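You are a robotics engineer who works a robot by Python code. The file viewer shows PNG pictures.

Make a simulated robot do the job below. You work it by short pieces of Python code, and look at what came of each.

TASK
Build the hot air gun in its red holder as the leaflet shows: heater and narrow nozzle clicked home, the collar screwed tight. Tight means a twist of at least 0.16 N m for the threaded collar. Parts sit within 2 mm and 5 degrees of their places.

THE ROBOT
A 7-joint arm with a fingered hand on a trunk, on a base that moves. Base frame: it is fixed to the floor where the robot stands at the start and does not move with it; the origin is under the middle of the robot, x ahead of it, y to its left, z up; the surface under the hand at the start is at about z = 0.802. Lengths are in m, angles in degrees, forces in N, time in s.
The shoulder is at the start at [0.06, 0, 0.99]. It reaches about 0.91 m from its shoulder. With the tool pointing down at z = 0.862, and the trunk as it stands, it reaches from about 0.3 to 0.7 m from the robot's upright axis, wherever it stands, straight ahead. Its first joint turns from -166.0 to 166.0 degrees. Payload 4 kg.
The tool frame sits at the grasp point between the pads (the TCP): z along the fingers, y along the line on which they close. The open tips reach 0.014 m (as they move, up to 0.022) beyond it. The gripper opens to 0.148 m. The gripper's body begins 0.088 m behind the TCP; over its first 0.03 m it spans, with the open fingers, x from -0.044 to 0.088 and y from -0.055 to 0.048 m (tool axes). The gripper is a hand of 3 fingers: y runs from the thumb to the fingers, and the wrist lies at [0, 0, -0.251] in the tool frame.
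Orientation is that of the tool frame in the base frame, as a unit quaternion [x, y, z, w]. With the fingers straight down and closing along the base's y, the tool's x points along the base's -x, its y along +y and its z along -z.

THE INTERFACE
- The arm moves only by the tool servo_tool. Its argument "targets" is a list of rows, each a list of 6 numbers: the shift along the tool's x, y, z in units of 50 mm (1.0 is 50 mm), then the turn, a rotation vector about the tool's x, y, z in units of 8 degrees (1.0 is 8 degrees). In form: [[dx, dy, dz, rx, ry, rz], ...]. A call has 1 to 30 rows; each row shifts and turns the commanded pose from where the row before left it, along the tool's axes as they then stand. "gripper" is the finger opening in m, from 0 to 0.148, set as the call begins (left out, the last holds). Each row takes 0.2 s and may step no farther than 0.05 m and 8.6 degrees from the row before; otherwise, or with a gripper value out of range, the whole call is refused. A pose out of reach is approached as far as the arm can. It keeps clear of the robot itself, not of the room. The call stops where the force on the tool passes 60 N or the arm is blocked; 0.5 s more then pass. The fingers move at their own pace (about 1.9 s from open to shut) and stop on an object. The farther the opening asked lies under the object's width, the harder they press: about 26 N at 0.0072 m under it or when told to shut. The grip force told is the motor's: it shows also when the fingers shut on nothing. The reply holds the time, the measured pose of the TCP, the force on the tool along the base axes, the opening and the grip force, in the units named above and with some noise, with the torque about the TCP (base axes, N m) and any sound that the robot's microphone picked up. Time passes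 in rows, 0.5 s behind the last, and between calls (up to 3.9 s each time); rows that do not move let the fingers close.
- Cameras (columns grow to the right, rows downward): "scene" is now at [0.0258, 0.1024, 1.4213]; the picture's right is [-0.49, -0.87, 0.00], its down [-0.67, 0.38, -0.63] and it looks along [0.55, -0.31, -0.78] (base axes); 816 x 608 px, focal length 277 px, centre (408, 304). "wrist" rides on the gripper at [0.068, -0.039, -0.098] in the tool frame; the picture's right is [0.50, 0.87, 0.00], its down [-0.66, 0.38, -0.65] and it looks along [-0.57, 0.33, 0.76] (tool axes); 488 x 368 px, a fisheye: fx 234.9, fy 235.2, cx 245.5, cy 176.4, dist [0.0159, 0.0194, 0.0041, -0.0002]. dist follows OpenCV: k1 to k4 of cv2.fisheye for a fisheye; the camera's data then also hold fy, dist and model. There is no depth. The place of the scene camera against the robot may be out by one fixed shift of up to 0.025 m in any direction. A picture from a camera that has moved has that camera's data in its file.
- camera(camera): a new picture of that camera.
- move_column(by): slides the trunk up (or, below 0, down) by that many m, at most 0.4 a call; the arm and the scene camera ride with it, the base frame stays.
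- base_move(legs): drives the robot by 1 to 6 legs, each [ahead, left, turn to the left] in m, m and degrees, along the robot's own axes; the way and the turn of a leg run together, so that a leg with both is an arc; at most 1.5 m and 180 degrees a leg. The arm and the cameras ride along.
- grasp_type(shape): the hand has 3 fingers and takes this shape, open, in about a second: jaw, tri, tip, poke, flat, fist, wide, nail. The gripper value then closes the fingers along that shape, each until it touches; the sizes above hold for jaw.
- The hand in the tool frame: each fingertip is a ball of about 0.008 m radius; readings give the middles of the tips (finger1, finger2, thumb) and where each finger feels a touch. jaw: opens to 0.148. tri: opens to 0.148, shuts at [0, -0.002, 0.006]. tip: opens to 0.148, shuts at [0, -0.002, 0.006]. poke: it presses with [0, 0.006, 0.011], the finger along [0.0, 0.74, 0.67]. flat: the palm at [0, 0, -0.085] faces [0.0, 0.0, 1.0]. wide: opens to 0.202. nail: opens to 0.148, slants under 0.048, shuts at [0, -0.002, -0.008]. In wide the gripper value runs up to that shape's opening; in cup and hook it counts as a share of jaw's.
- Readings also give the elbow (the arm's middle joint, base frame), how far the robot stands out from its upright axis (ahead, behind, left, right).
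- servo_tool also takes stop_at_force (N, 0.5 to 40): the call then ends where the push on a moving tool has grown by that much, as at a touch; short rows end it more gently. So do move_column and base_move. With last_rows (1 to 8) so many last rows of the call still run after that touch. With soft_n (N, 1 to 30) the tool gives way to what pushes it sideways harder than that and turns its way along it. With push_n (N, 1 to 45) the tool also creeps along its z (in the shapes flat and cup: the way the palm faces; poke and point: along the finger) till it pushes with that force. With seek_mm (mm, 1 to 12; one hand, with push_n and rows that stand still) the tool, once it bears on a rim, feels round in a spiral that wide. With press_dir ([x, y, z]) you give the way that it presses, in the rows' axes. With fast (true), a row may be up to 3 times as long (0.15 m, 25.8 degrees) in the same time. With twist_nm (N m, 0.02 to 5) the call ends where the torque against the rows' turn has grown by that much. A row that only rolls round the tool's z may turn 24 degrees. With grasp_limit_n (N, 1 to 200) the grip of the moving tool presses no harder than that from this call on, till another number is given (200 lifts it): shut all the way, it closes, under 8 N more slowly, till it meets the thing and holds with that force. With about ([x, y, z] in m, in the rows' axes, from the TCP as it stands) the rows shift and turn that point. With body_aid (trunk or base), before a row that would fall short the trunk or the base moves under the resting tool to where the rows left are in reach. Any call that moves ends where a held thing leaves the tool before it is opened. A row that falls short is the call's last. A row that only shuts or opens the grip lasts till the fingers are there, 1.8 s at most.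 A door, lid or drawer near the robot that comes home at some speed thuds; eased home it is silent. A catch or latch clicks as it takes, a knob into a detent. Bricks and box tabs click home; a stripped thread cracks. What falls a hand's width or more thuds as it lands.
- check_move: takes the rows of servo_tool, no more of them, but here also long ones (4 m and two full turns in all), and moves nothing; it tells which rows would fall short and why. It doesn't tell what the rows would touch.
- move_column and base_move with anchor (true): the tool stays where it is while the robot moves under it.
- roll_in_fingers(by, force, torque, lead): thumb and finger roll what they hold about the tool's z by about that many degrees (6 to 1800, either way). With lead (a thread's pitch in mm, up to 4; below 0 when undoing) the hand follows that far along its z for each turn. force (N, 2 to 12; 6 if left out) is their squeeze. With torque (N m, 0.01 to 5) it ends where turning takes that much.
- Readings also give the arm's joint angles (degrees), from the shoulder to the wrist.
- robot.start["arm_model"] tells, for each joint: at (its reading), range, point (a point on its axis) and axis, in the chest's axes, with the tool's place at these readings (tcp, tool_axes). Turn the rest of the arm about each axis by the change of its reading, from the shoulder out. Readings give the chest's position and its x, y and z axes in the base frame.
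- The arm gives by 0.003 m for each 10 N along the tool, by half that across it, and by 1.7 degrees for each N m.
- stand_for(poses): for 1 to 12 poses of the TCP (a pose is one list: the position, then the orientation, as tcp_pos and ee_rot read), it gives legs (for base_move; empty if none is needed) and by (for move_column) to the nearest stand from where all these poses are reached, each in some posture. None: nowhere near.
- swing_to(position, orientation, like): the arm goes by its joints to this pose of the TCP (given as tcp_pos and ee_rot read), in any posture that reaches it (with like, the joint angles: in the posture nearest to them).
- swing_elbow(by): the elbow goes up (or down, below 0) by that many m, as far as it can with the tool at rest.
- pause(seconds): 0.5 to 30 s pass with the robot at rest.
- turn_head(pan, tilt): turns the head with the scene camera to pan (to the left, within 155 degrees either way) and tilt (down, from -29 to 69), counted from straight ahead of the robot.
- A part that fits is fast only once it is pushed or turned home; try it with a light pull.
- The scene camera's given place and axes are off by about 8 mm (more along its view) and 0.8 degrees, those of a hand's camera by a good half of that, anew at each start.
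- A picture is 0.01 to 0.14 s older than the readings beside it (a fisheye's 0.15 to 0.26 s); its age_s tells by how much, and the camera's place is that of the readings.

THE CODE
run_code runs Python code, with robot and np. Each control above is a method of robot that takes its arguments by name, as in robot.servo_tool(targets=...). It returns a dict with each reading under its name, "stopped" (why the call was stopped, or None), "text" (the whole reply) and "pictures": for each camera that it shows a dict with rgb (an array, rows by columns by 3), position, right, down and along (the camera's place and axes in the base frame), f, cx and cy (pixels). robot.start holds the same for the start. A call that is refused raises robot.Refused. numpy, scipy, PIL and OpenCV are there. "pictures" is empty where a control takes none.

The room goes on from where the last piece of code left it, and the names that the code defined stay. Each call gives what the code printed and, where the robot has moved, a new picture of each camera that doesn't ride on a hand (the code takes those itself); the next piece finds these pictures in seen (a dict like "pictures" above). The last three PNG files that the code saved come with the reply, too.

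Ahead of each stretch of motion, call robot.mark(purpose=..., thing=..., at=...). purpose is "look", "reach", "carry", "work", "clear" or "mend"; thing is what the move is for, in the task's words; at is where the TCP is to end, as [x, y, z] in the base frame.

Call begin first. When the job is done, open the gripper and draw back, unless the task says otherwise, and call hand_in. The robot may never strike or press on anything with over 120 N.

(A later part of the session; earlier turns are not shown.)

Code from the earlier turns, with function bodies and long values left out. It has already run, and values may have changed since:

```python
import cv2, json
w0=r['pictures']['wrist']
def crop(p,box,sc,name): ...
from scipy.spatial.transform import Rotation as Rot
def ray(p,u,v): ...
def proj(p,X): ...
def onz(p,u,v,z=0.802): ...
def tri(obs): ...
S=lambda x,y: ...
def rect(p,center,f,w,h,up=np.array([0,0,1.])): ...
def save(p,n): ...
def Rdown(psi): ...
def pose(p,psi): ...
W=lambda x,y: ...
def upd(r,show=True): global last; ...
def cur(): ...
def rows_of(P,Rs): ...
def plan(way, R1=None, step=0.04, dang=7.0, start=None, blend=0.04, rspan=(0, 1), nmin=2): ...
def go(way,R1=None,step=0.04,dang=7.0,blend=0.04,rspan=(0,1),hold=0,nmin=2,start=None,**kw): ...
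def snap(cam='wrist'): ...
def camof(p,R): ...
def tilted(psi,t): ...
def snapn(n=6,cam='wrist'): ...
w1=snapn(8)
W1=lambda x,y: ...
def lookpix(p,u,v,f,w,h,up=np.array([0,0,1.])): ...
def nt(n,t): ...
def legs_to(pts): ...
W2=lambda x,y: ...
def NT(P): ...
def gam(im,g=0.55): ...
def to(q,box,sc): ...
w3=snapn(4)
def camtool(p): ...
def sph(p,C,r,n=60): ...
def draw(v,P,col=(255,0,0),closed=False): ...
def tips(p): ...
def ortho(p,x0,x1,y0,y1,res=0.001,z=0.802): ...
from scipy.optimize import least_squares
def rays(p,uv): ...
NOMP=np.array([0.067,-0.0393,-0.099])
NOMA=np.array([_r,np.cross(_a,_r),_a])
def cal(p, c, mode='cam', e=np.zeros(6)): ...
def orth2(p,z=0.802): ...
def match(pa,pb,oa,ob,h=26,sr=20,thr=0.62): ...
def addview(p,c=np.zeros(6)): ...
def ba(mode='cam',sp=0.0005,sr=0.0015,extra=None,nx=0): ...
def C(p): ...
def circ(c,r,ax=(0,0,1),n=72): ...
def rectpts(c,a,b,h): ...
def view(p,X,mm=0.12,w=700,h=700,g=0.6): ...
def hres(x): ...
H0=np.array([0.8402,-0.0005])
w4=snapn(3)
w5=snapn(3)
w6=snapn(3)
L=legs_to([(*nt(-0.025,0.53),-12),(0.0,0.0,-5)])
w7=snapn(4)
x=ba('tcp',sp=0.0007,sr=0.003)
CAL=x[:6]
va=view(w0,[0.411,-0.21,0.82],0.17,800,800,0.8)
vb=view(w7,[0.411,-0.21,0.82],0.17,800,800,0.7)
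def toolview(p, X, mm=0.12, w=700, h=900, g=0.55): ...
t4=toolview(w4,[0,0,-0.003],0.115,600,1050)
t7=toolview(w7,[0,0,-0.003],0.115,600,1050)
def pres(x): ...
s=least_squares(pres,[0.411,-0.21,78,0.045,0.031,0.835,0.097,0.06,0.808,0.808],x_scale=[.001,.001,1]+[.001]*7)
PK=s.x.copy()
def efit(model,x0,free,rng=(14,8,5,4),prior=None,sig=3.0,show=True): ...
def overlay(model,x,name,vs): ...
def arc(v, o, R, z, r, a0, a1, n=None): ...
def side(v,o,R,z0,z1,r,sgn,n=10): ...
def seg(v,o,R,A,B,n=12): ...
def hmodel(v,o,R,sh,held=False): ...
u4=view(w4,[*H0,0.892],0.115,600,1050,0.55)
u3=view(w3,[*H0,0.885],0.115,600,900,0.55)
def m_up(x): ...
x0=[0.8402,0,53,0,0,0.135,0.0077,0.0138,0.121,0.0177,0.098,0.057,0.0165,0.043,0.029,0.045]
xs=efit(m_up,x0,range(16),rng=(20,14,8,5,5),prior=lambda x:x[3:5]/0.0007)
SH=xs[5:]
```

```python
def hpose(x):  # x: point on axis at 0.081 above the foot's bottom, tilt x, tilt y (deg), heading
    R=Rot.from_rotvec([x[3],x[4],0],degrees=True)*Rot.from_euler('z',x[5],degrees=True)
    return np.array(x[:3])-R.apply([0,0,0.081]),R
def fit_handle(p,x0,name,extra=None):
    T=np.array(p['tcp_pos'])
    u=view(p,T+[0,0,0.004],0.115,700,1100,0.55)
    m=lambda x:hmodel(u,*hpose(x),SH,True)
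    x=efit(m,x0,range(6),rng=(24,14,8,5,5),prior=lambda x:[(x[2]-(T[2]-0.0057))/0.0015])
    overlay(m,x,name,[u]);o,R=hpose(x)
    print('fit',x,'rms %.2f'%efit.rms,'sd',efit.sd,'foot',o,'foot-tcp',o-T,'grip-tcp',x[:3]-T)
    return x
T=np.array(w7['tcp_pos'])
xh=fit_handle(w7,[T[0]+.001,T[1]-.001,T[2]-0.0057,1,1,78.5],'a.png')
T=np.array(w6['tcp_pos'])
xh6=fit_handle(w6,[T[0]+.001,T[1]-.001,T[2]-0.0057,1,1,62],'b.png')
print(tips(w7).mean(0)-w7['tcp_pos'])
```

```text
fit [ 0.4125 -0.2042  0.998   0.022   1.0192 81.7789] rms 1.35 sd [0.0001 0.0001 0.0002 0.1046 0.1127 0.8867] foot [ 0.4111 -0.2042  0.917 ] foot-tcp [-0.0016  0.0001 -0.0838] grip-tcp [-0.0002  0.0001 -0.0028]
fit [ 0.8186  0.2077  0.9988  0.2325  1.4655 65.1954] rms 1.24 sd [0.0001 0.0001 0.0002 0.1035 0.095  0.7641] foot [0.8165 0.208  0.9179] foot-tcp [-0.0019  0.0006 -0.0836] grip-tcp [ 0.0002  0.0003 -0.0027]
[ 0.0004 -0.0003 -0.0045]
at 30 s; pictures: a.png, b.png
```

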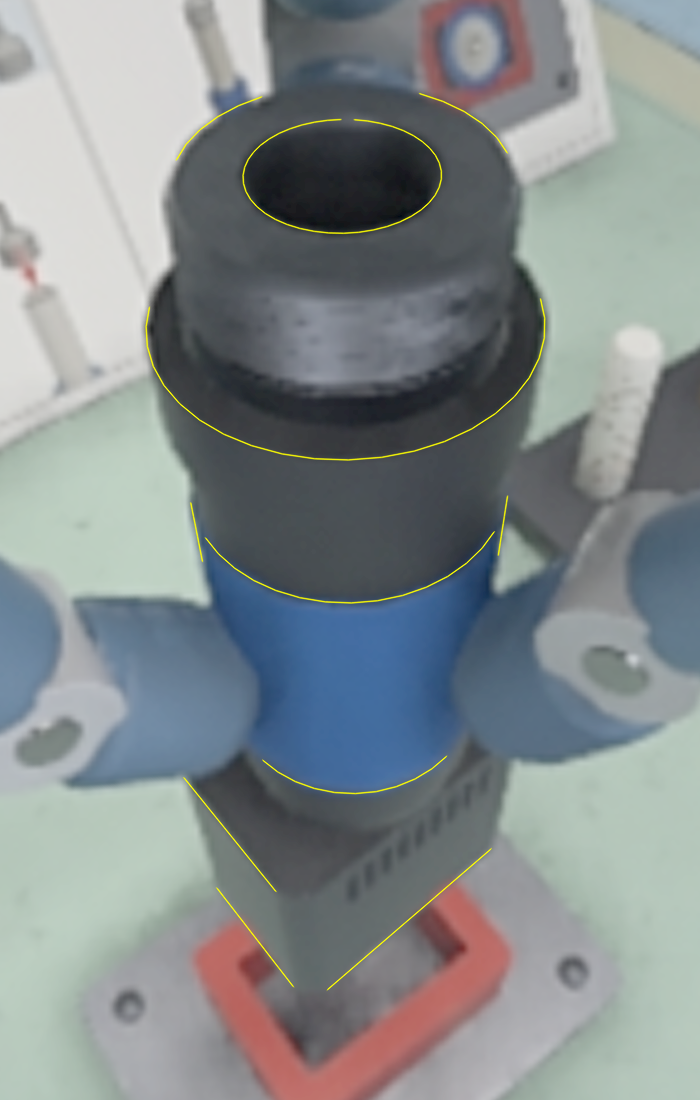

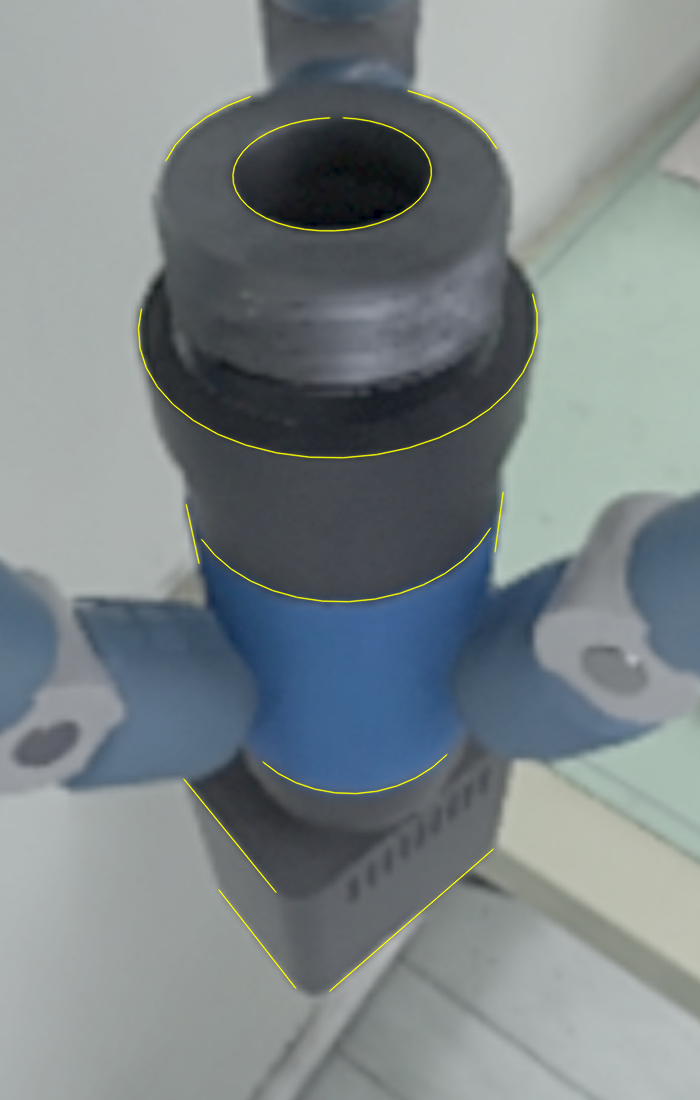

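```python
def tool_for(o,R,o1,R1):
    p,Rt=cur(); D=R1*R.inv(); return np.array(o1)+D.apply(p-o),D*Rt
G=np.array([0.4163,-0.2094])
o,R=hpose(xh)
p1,R1=tool_for(o,R,[*G,0.840],Rot.from_euler('z',78.3,degrees=True)); print(p1)
go([p1+[0,0,0.03],p1],R1,step=0.018,blend=0.03,hold=1)
w8=snapn(4)
T=np.array(w8['tcp_pos'])
xh=fit_handle(w8,[T[0],T[1],T[2]-0.003,0,0,78.5],'a.png')
vc=view(w8,[*G,0.83],0.12,1100,900,0.6)
for z in (PK[5],): draw(vc,rectpts([*G,z],PK[3],PK[4],PK[2]),(255,255,0))
for q in rectpts([*G,PK[8]],PK[6],PK[7],PK[2]): draw(vc,circ(q,0.002),(0,255,0))
save(vc,'b.png')
```

```text
[ 0.4164 -0.2095  0.9238]
t 31.9 tcp [0.4147, -0.209, 0.9223] z [ 0.0102 -0.0034 -0.9999] psi -50.3 F [0.9, -0.8, -1.0] M [0.0, -0.01, 0.0] open 0.0336 ff 25.6 STOP None
    fingertips: [[0.0188, 0.0112, 0.005], [-0.0186, 0.011, 0.0041], [-0.0012, -0.0213, 0.0043]] | touch: [[0.0152, 0.0085, 0.0047], [-0.0139, 0.0084, 0.0035], [-0.0016, -0.0175, 0.0043]] | joint angles: [-17.4, 32.4, -53.3, 115.7, 35.2, 48.6, -70.4] | joints allow a turn about the tool's z of: [270.0, -190.0] | robot x, y, heading: [-0.0003, 0.0035, -4.8]
fit [ 0.4143 -0.2088  0.9195 -0.1298  0.6462 78.8678] rms 1.70 sd [0.0001 0.0001 0.0002 0.11   0.1159 0.8573] foot [ 0.4133 -0.209   0.8385] foot-tcp [-0.0014  0.     -0.0838] grip-tcp [-0.0004  0.0002 -0.0028]
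at 32 s; pictures: scene, a.png, b.png
```

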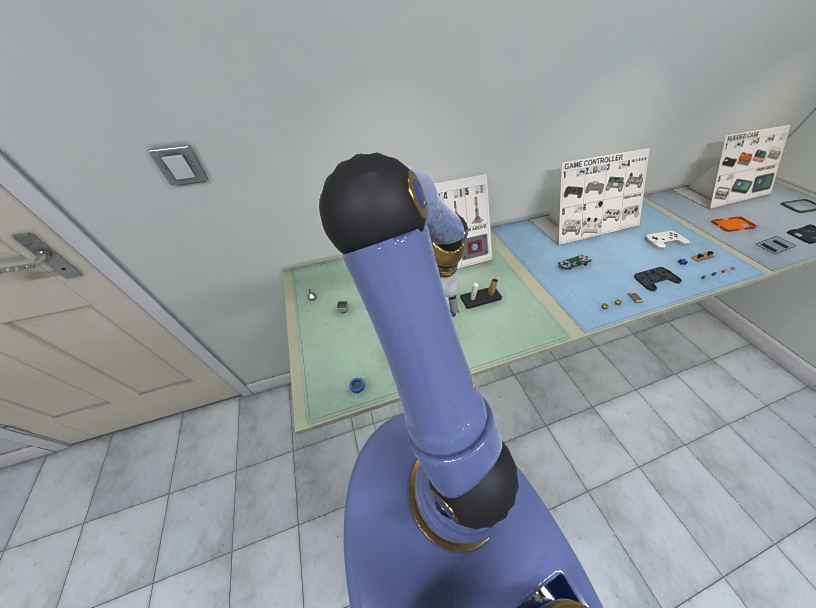

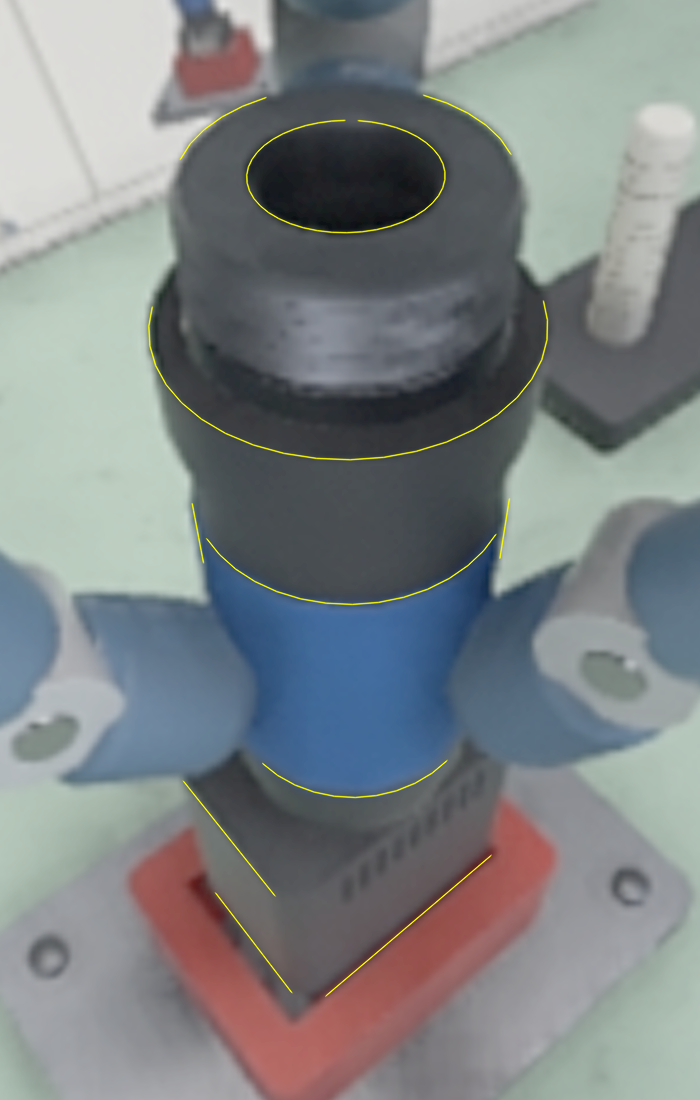

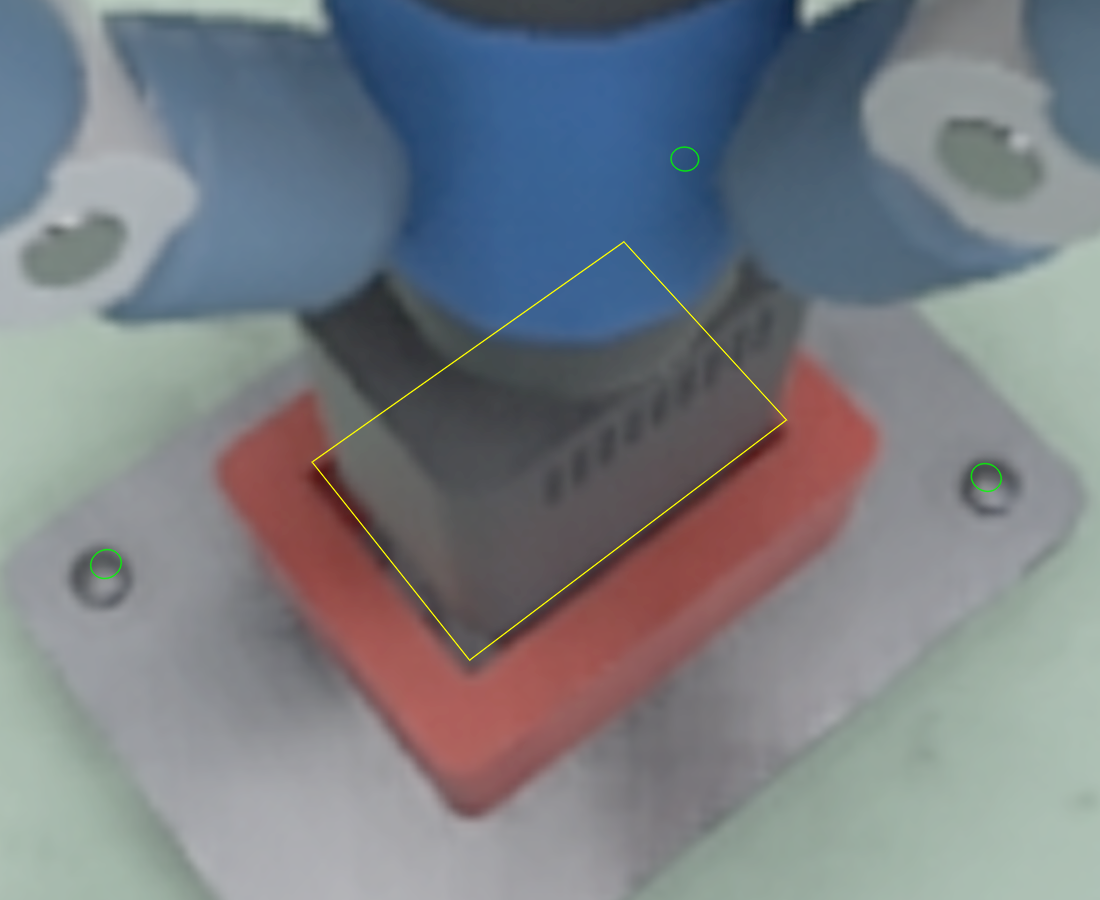

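```python
def pres2(x):
    cx,cy,dz,h=x
    T=rectpts([cx,cy,PK[5]+dz],PK[3],PK[4],h);Sx=rectpts([cx,cy,PK[8]+dz],PK[6],PK[7],h)
    return np.r_[(proj(vc,T[[1,0,3]])-[[306,473],[470,674],[787,431]]).ravel()/3,(proj(vc,Sx[[1,3]])-[[101,578],[989,487]]).ravel()/2,dz/0.0015]
s=least_squares(pres2,[*G,0,78],x_scale=[.001,.001,.001,1]);print(s.x,s.fun.round(1)); pk8=s.x
# foot edges alone, at the fitted height
o,R=hpose(xh)
def fm(x):
    Rr=Rot.from_rotvec([xh[3],xh[4],0],degrees=True)*Rot.from_euler('z',x[2],degrees=True);oo=np.array([x[0],x[1],o[2]]);a,b=SH[8:10];m=.004
    return [seg(vc,oo,Rr,[-a/2+m,b/2,0],[a/2-m,b/2,0]),seg(vc,oo,Rr,[a/2,-b/2+m,0],[a/2,b/2-m,0])]
xf=efit(fm,[o[0],o[1],xh[5]],range(3),rng=(10,6,5));print(xf,efit.rms)
vc=view(w8,[*G,0.83],0.12,1100,900,0.6);overlay(fm,xf,'a.png',[vc])
print('offset pocket-foot',pk8[:2]-xf[:2],pk8[:2]-o[:2])
print(camtool(w8)[0],camtool(w7)[0],camtool(w6)[0],camtool(w4)[0],camtool(w5)[0])
```

```text
[ 0.415  -0.2078  0.0012 78.6168] [ 0.9  0.7 -0.6  0.4  0.1 -0.1  0.  -0.4 -0.3 -0.2  0.8]
[ 0.5496  0.4867 78.6356] 1.3370953454960728e-05
offset pocket-foot [-0.1346 -0.6945] [0.0017 0.0012]
[ 0.0685 -0.0395 -0.0979] [ 0.068  -0.0398 -0.0983] [ 0.0684 -0.0378 -0.096 ] [ 0.0685 -0.0387 -0.0989] [ 0.0685 -0.0388 -0.099 ]
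at 32 s; pictures: a.png
```

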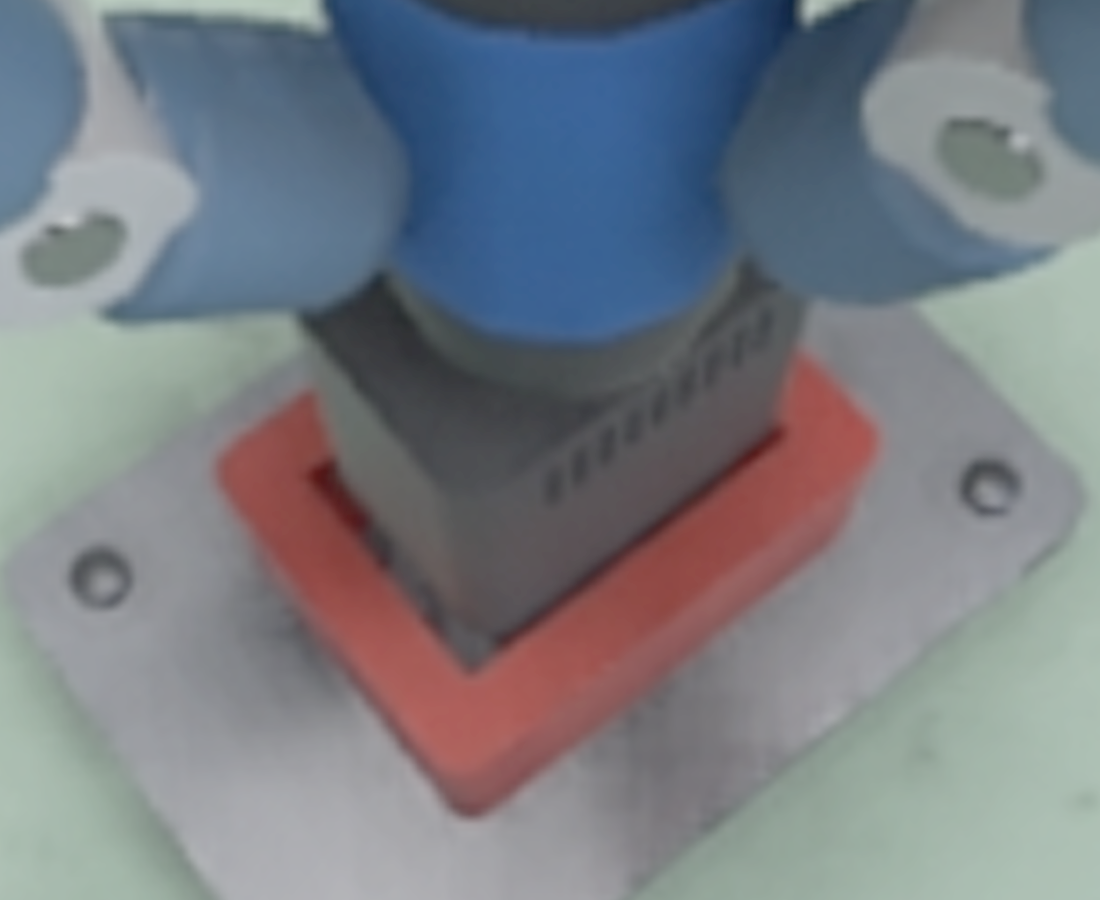

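```python
def rel(steps):
    # steps: base-frame shifts, one a row
    p,R=cur(); return [[*map(float,R.inv().apply(np.array(d,float))/0.05),0,0,0] for d in steps]
rows=rel([[0.0017,0.0012,-0.001],[0,0,-0.001]]+[[0,0,-0.003]]*3+[[0,0,-0.005]]*4+[[0,0,-0.002]]*3)
upd(robot.servo_tool(targets=rows,stop_at_force=5))
w9=snapn(3)
save(view(w9,[*G,0.84],0.12,1100,900,0.6),'a.png')
```

```text
t 34.5 tcp [0.4166, -0.2089, 0.8952] z [ 0.0072 -0.0008 -1.    ] psi -50.3 F [-2.8, 1.1, 0.4] M [0.04, 0.09, -0.02] open 0.034 ff 26.1 STOP stopped in row 10: the force on the tool changed by as much as was asked; the commanded pose now lies on the row's line, as far along as the tool got
    fingertips: [[0.0195, 0.0101, 0.0046], [-0.0186, 0.011, 0.0041], [-0.0012, -0.0213, 0.0043]] | touch: [[0.0155, 0.0076, 0.0051], [-0.0135, 0.0089, 0.0045], [0.0004, -0.0167, 0.0045]] | joint angles: [-15.3, 35.8, -50.4, 116.3, 39.2, 45.9, -73.1] | joints allow a turn about the tool's z of: [270.0, -190.0] | robot x, y, heading: [-0.0003, 0.0035, -4.8] | stopped in row 10: the force on the tool changed by as much as was asked; the commanded pose now lies on the row's line, as far along as the tool got
at 34 s; pictures: scene, a.png
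```

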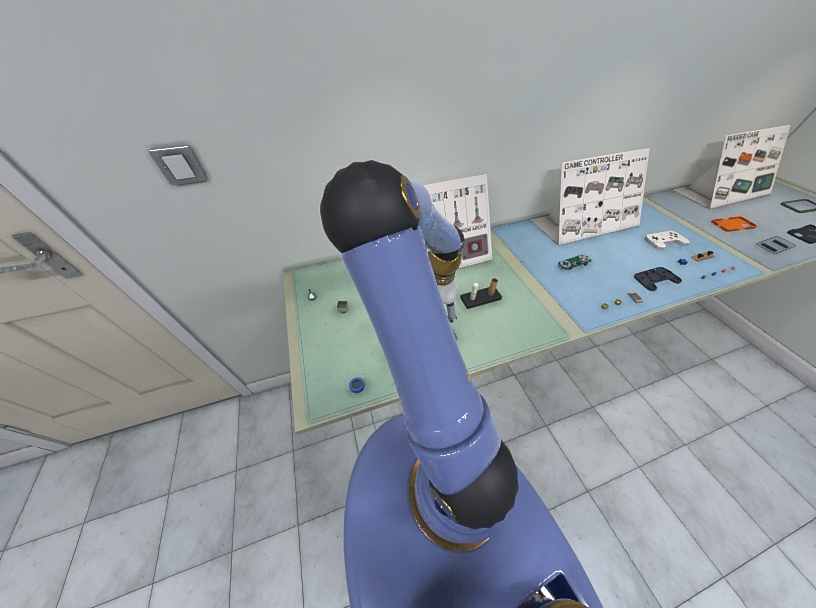

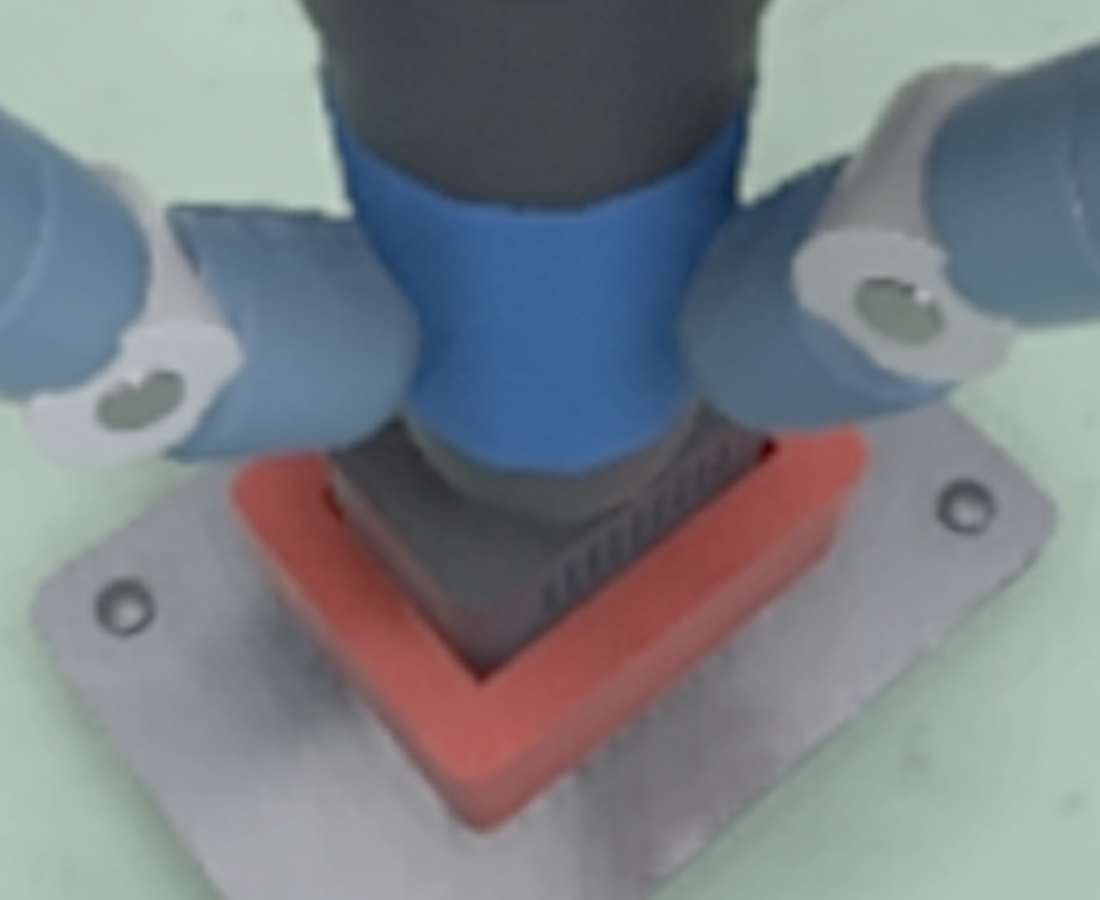

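```python
robot.mark(purpose='work',thing='handle into the red holder',at=[0.416,-0.2087,0.891])
upd(robot.servo_tool(targets=rel([[-0.0006,0.0002,-0.001],[0,0,-0.002],[0,0,-0.002],[0,0,-0.0015],[0,0,-0.0015]]),stop_at_force=7))
w10=snapn(3)
T=np.array(w10['tcp_pos'])
save(view(w10,[*G,0.84],0.12,1100,900,0.6),'a.png')
```

```text
t 35.8 tcp [0.4163, -0.2088, 0.8949] z [ 0.0087 -0.0021 -1.    ] psi -50.3 F [-1.9, 0.8, 1.4] M [0.05, 0.07, -0.03] open 0.034 ff 26.0 STOP stopped in row 4: the force on the tool changed by as much as was asked; the commanded pose now lies on the row's line, as far along as the tool got
    fingertips: [[0.0189, 0.0093, 0.004], [-0.0187, 0.0108, 0.0038], [-0.0005, -0.0215, 0.0045]] | touch: [[0.0143, 0.0085, 0.0039], [-0.0142, 0.0093, 0.0044], [-0.0007, -0.0168, 0.0035]] | joint angles: [-15.2, 35.7, -50.3, 116.4, 39.1, 45.7, -73.0] | joints allow a turn about the tool's z of: [270.0, -190.0] | robot x, y, heading: [-0.0003, 0.0035, -4.8] | stopped in row 4: the force on the tool changed by as much as was asked; the commanded pose now lies on the row's line, as far along as the tool got
at 36 s; pictures: scene, a.png
```

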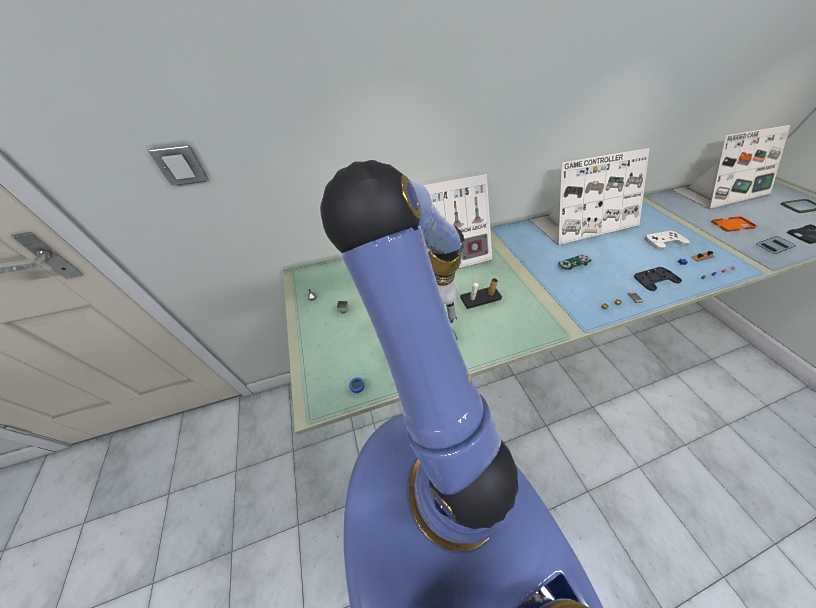

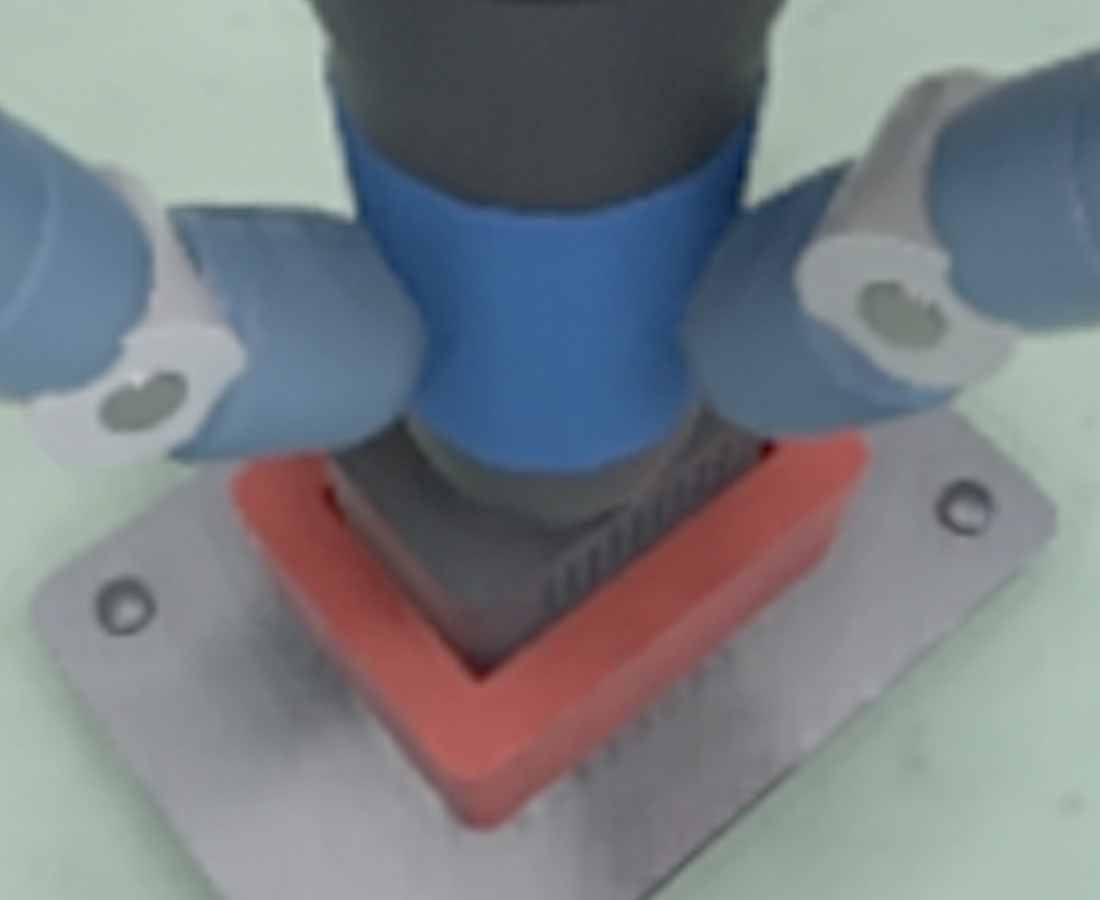

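```python
def efit(model,x0,free,rng=(14,8,5,4),prior=None,sig=3.0,scale=None):
    x=np.array(x0,float);free=np.array(list(free));sm={}
    sc=np.array(scale,float) if scale is not None else np.full(len(x),0.001)
    for R in rng:
        obs=[]
        for v,P in model(x):
            q=proj(v,P);t=np.gradient(q,axis=0);t/=np.linalg.norm(t,axis=1,keepdims=True)+1e-12;n=np.stack([-t[:,1],t[:,0]],1)
            if id(v) not in sm: sm[id(v)]=cv2.GaussianBlur(v['rgb'].astype(np.float32),(0,0),sig)
            d=np.arange(-R-1,R+1.01,0.5);S_=(q[:,None]+n[:,None]*d[None,:,None]).astype(np.float32)
            I=cv2.remap(sm[id(v)],S_[...,0],S_[...,1],cv2.INTER_LINEAR,borderMode=cv2.BORDER_REPLICATE)
            G_=np.linalg.norm(I[:,4:]-I[:,:-4],axis=2);k=G_.argmax(1);g=G_.max(1)
            w=np.clip(g/6,0,1)*((k>0)&(k<G_.shape[1]-1))
            obs.append((q+n*d[2:-2][k][:,None],n,w))
        xb=x.copy()
        def res(y):
            xx=xb.copy();xx[free]+=y*sc[free]
            r=np.concatenate([((proj(v,P)-e)*n).sum(1)*w for (v,P),(e,n,w) in zip(model(xx),obs)])/2
            r=np.sign(r)*np.sqrt(2*(np.sqrt(1+r*r)-1))*0.5
            return np.r_[r,prior(xx) if prior else [],y*0.1]
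        s=least_squares(res,np.zeros(len(free)),diff_step=None);x[free]+=s.x*sc[free]
    efit.sd=np.sqrt(np.diag(np.linalg.pinv(s.jac.T@s.jac)))*sc[free]; efit.rms=np.sqrt(np.mean(s.fun**2))*4
    return x
I3=Rot.identity()
vs=[view(w1,[0.455,-0.425,0.845],0.2,750,650,0.8),view(w7,[0.455,-0.425,0.845],0.2,750,650,0.8)]
save(np.hstack([v['rgb'] for v in vs]),'a.png')
vs2=[view(w8,[0.455,-0.425,0.845],0.2,750,650,0.8),view(w10,[0.455,-0.425,0.845],0.2,750,650,0.8)]
save(np.hstack([v['rgb'] for v in vs2]),'b.png')
```

```text
at 36 s; pictures: a.png, b.png
```

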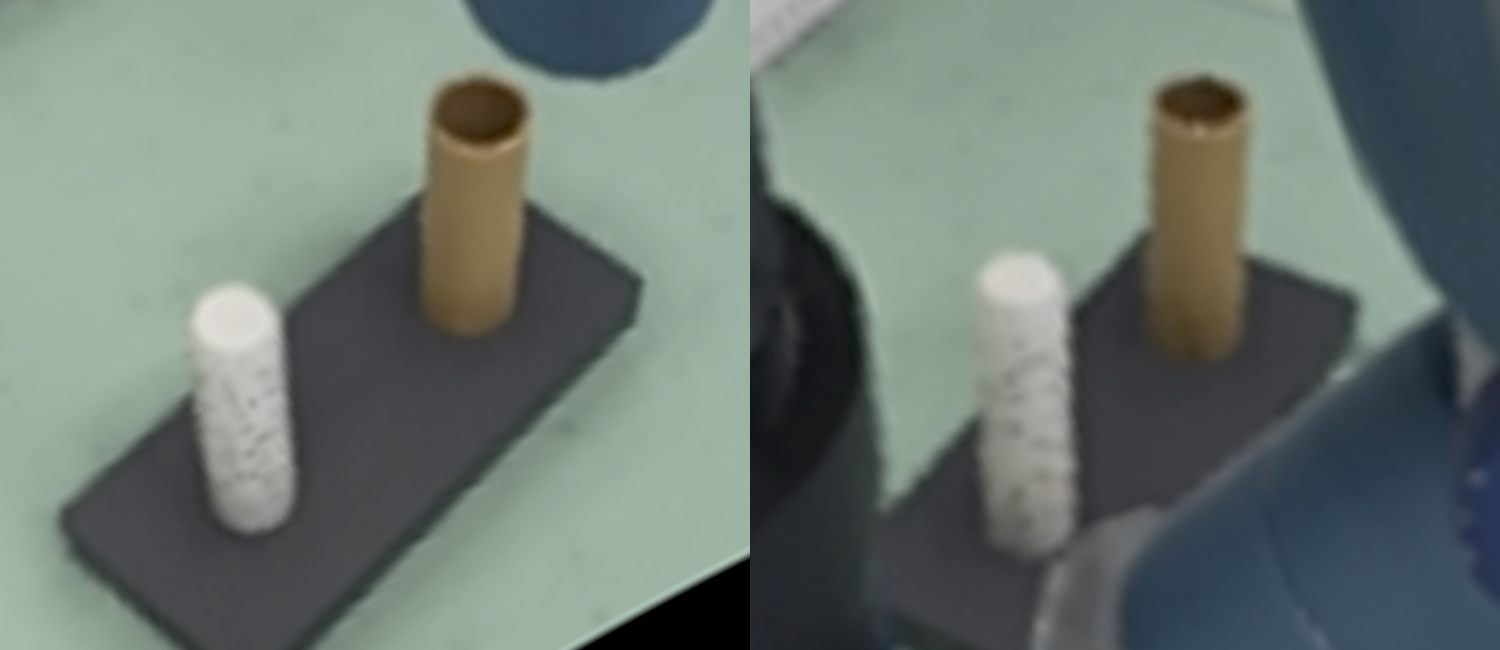

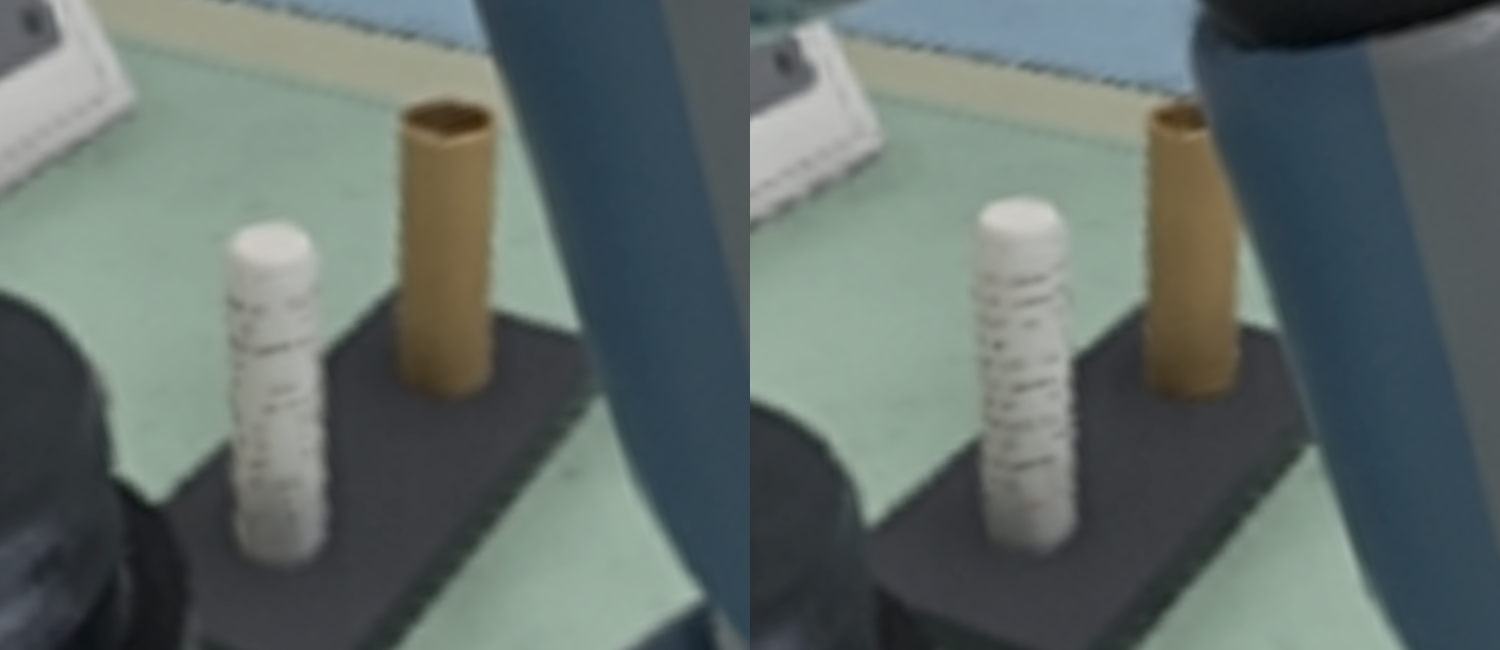

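```python
VV=vs+vs2
print('heater top',tri([(VV[0],236,318),(VV[1],270,279),(VV[2],270,244),(VV[3],270,217)]))
print('mica top',tri([(VV[0],480,112),(VV[1],450,101),(VV[2],448,120)]))
def cyl(v,o,R,L,r,top=True,bot=True,z0=0.003,z1=None):
    m=[side(v,o,R,z0,z1 or L-0.003,r,1),side(v,o,R,z0,z1 or L-0.003,r,-1)]
    if top: m+=[arc(v,o,R,L,r,110,250)]
    if bot: m+=[arc(v,o,R,0,r,-70,70)]
    return m
def mh(x): return sum([cyl(v,np.array(x[:3]),I3,x[3]-x[2],x[4]) for v in VV],[])
xhe=efit(mh,[0.4625,-0.3895,0.812,0.874,0.008],range(5),rng=(25,15,8,6));print(xhe,efit.rms,efit.sd)
def mm_(x): return sum([cyl(v,np.array(x[:3]),I3,x[3]-x[2],x[4]) for v in VV[:3]],[])
xmi=efit(mm_,[0.449,-0.459,0.812,0.875,0.0105],range(5),rng=(25,15,8,6));print(xmi,efit.rms,efit.sd)
overlay(lambda x:mh(xhe)+mm_(xmi),None,'a.png',VV[:2]);overlay(lambda x:mh(xhe)+mm_(xmi),None,'b.png',VV[2:])
```

```text
heater top (array([ 0.4641, -0.3929,  0.8801]), [0.0004, 0.0003, 0.0011, 0.0007])
mica top (array([ 0.4516, -0.4615,  0.875 ]), [0.001, 0.0008, 0.001])
[ 0.4641 -0.3924  0.8176  0.8747  0.0085] 1.5859707584828544 [0.0002 0.0004 0.0005 0.0005 0.0001]
[ 0.4512 -0.4602  0.8149  0.8746  0.0102] 1.8257751674730198 [0.0002 0.0006 0.0009 0.0005 0.0002]
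at 36 s; pictures: a.png, b.png
```

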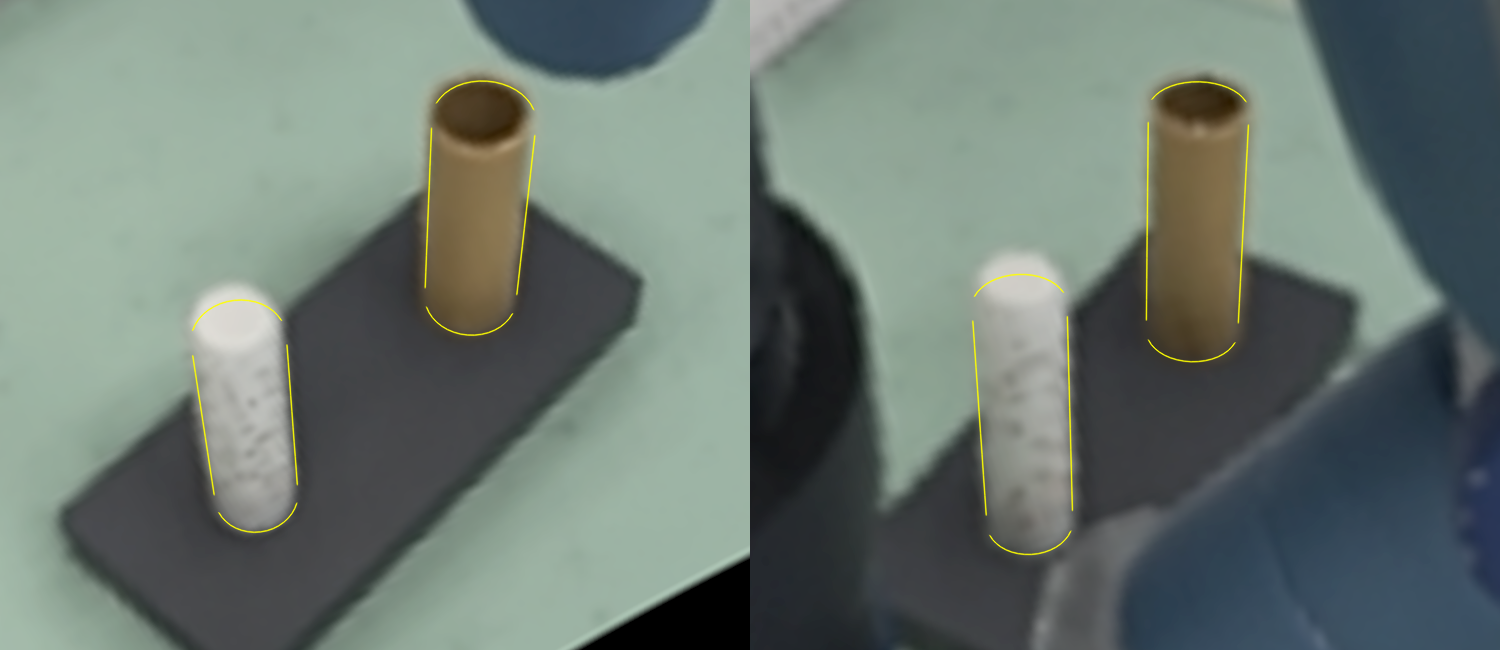

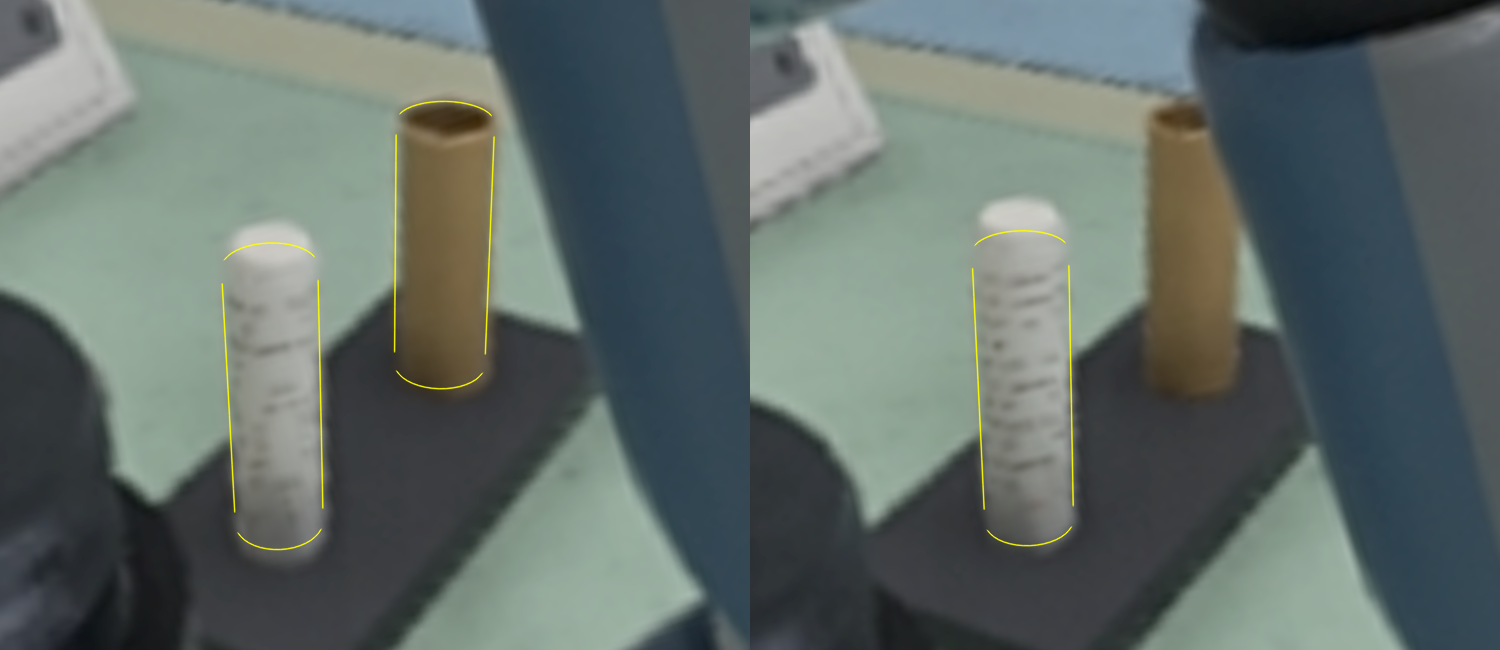

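```python
robot.mark(purpose='clear',thing='handle',at=[0.416,-0.209,0.985])
upd(robot.servo_tool(targets=[[0]*6],gripper=0.056))
w11=snapn(3)
p,_=cur()
HE=np.array([0.464,-0.3925])
robot.mark(purpose='reach',thing='heater',at=[*HE,0.868])
go([[p[0],p[1],0.99],[0.455,-0.36,0.985],[*HE,0.915]],Rdown(-50),step=0.03,blend=0.03)
w12=snapn(4)
crop(w12,(0,0,488,368),2,'b.png')
u=view(w11,[0.4158,-0.2088,0.90],0.115,700,1100,0.55)
m=lambda x:hmodel(u,*hpose(x),SH,True)[:4]+hmodel(u,*hpose(x),SH,False)[6:13]
xh11=efit(m,[0.4158,-0.2088,0.892,0,0,78.5],range(5),rng=(20,14,8,5,5),scale=[.001]*3+[1]*3);print(xh11,efit.rms,hpose(xh11)[0]);overlay(m,xh11,'a.png',[u])
```

```text
t 37.0 tcp [0.4169, -0.2086, 0.8952] z [ 0.0102 -0.0034 -0.9999] psi -50.3 F [0.3, 0.1, -1.0] M [0.02, 0.0, 0.01] open 0.0558 ff 0.1 STOP None
    mean force: [-0.86, 0.61, 0.72] | fingertips: [[0.031, 0.0169, 0.0059], [-0.0305, 0.018, 0.006], [0.0001, -0.0357, 0.0061]] | joint angles: [-15.1, 35.7, -50.2, 116.4, 39.3, 45.5, -73.2] | joints allow a turn about the tool's z of: [270.0, -190.0] | robot x, y, heading: [-0.0002, 0.0035, -4.8]
t 40.1 tcp [0.4629, -0.392, 0.9137] z [ 0.0008  0.0072 -1.    ] psi -50.3 F [0.6, 0.5, -0.5] M [0.01, 0.02, -0.02] open 0.0558 ff 0.1 STOP None
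    fingertips: [[0.031, 0.0169, 0.0059], [-0.0305, 0.0177, 0.0064], [0.0001, -0.0357, 0.0061]] | joint angles: [12.6, 54.1, -47.0, 76.5, 40.5, 66.8, -78.2] | joints allow a turn about the tool's z of: [260.0, -150.0] | robot x, y, heading: [-0.0003, 0.0035, -4.8]
[ 0.4145 -0.2077  0.8932 -0.02    0.0572 78.5   ] 1.2051955058382924 [ 0.4144 -0.2077  0.8122]
at 40 s; pictures: scene, b.png, a.png
```

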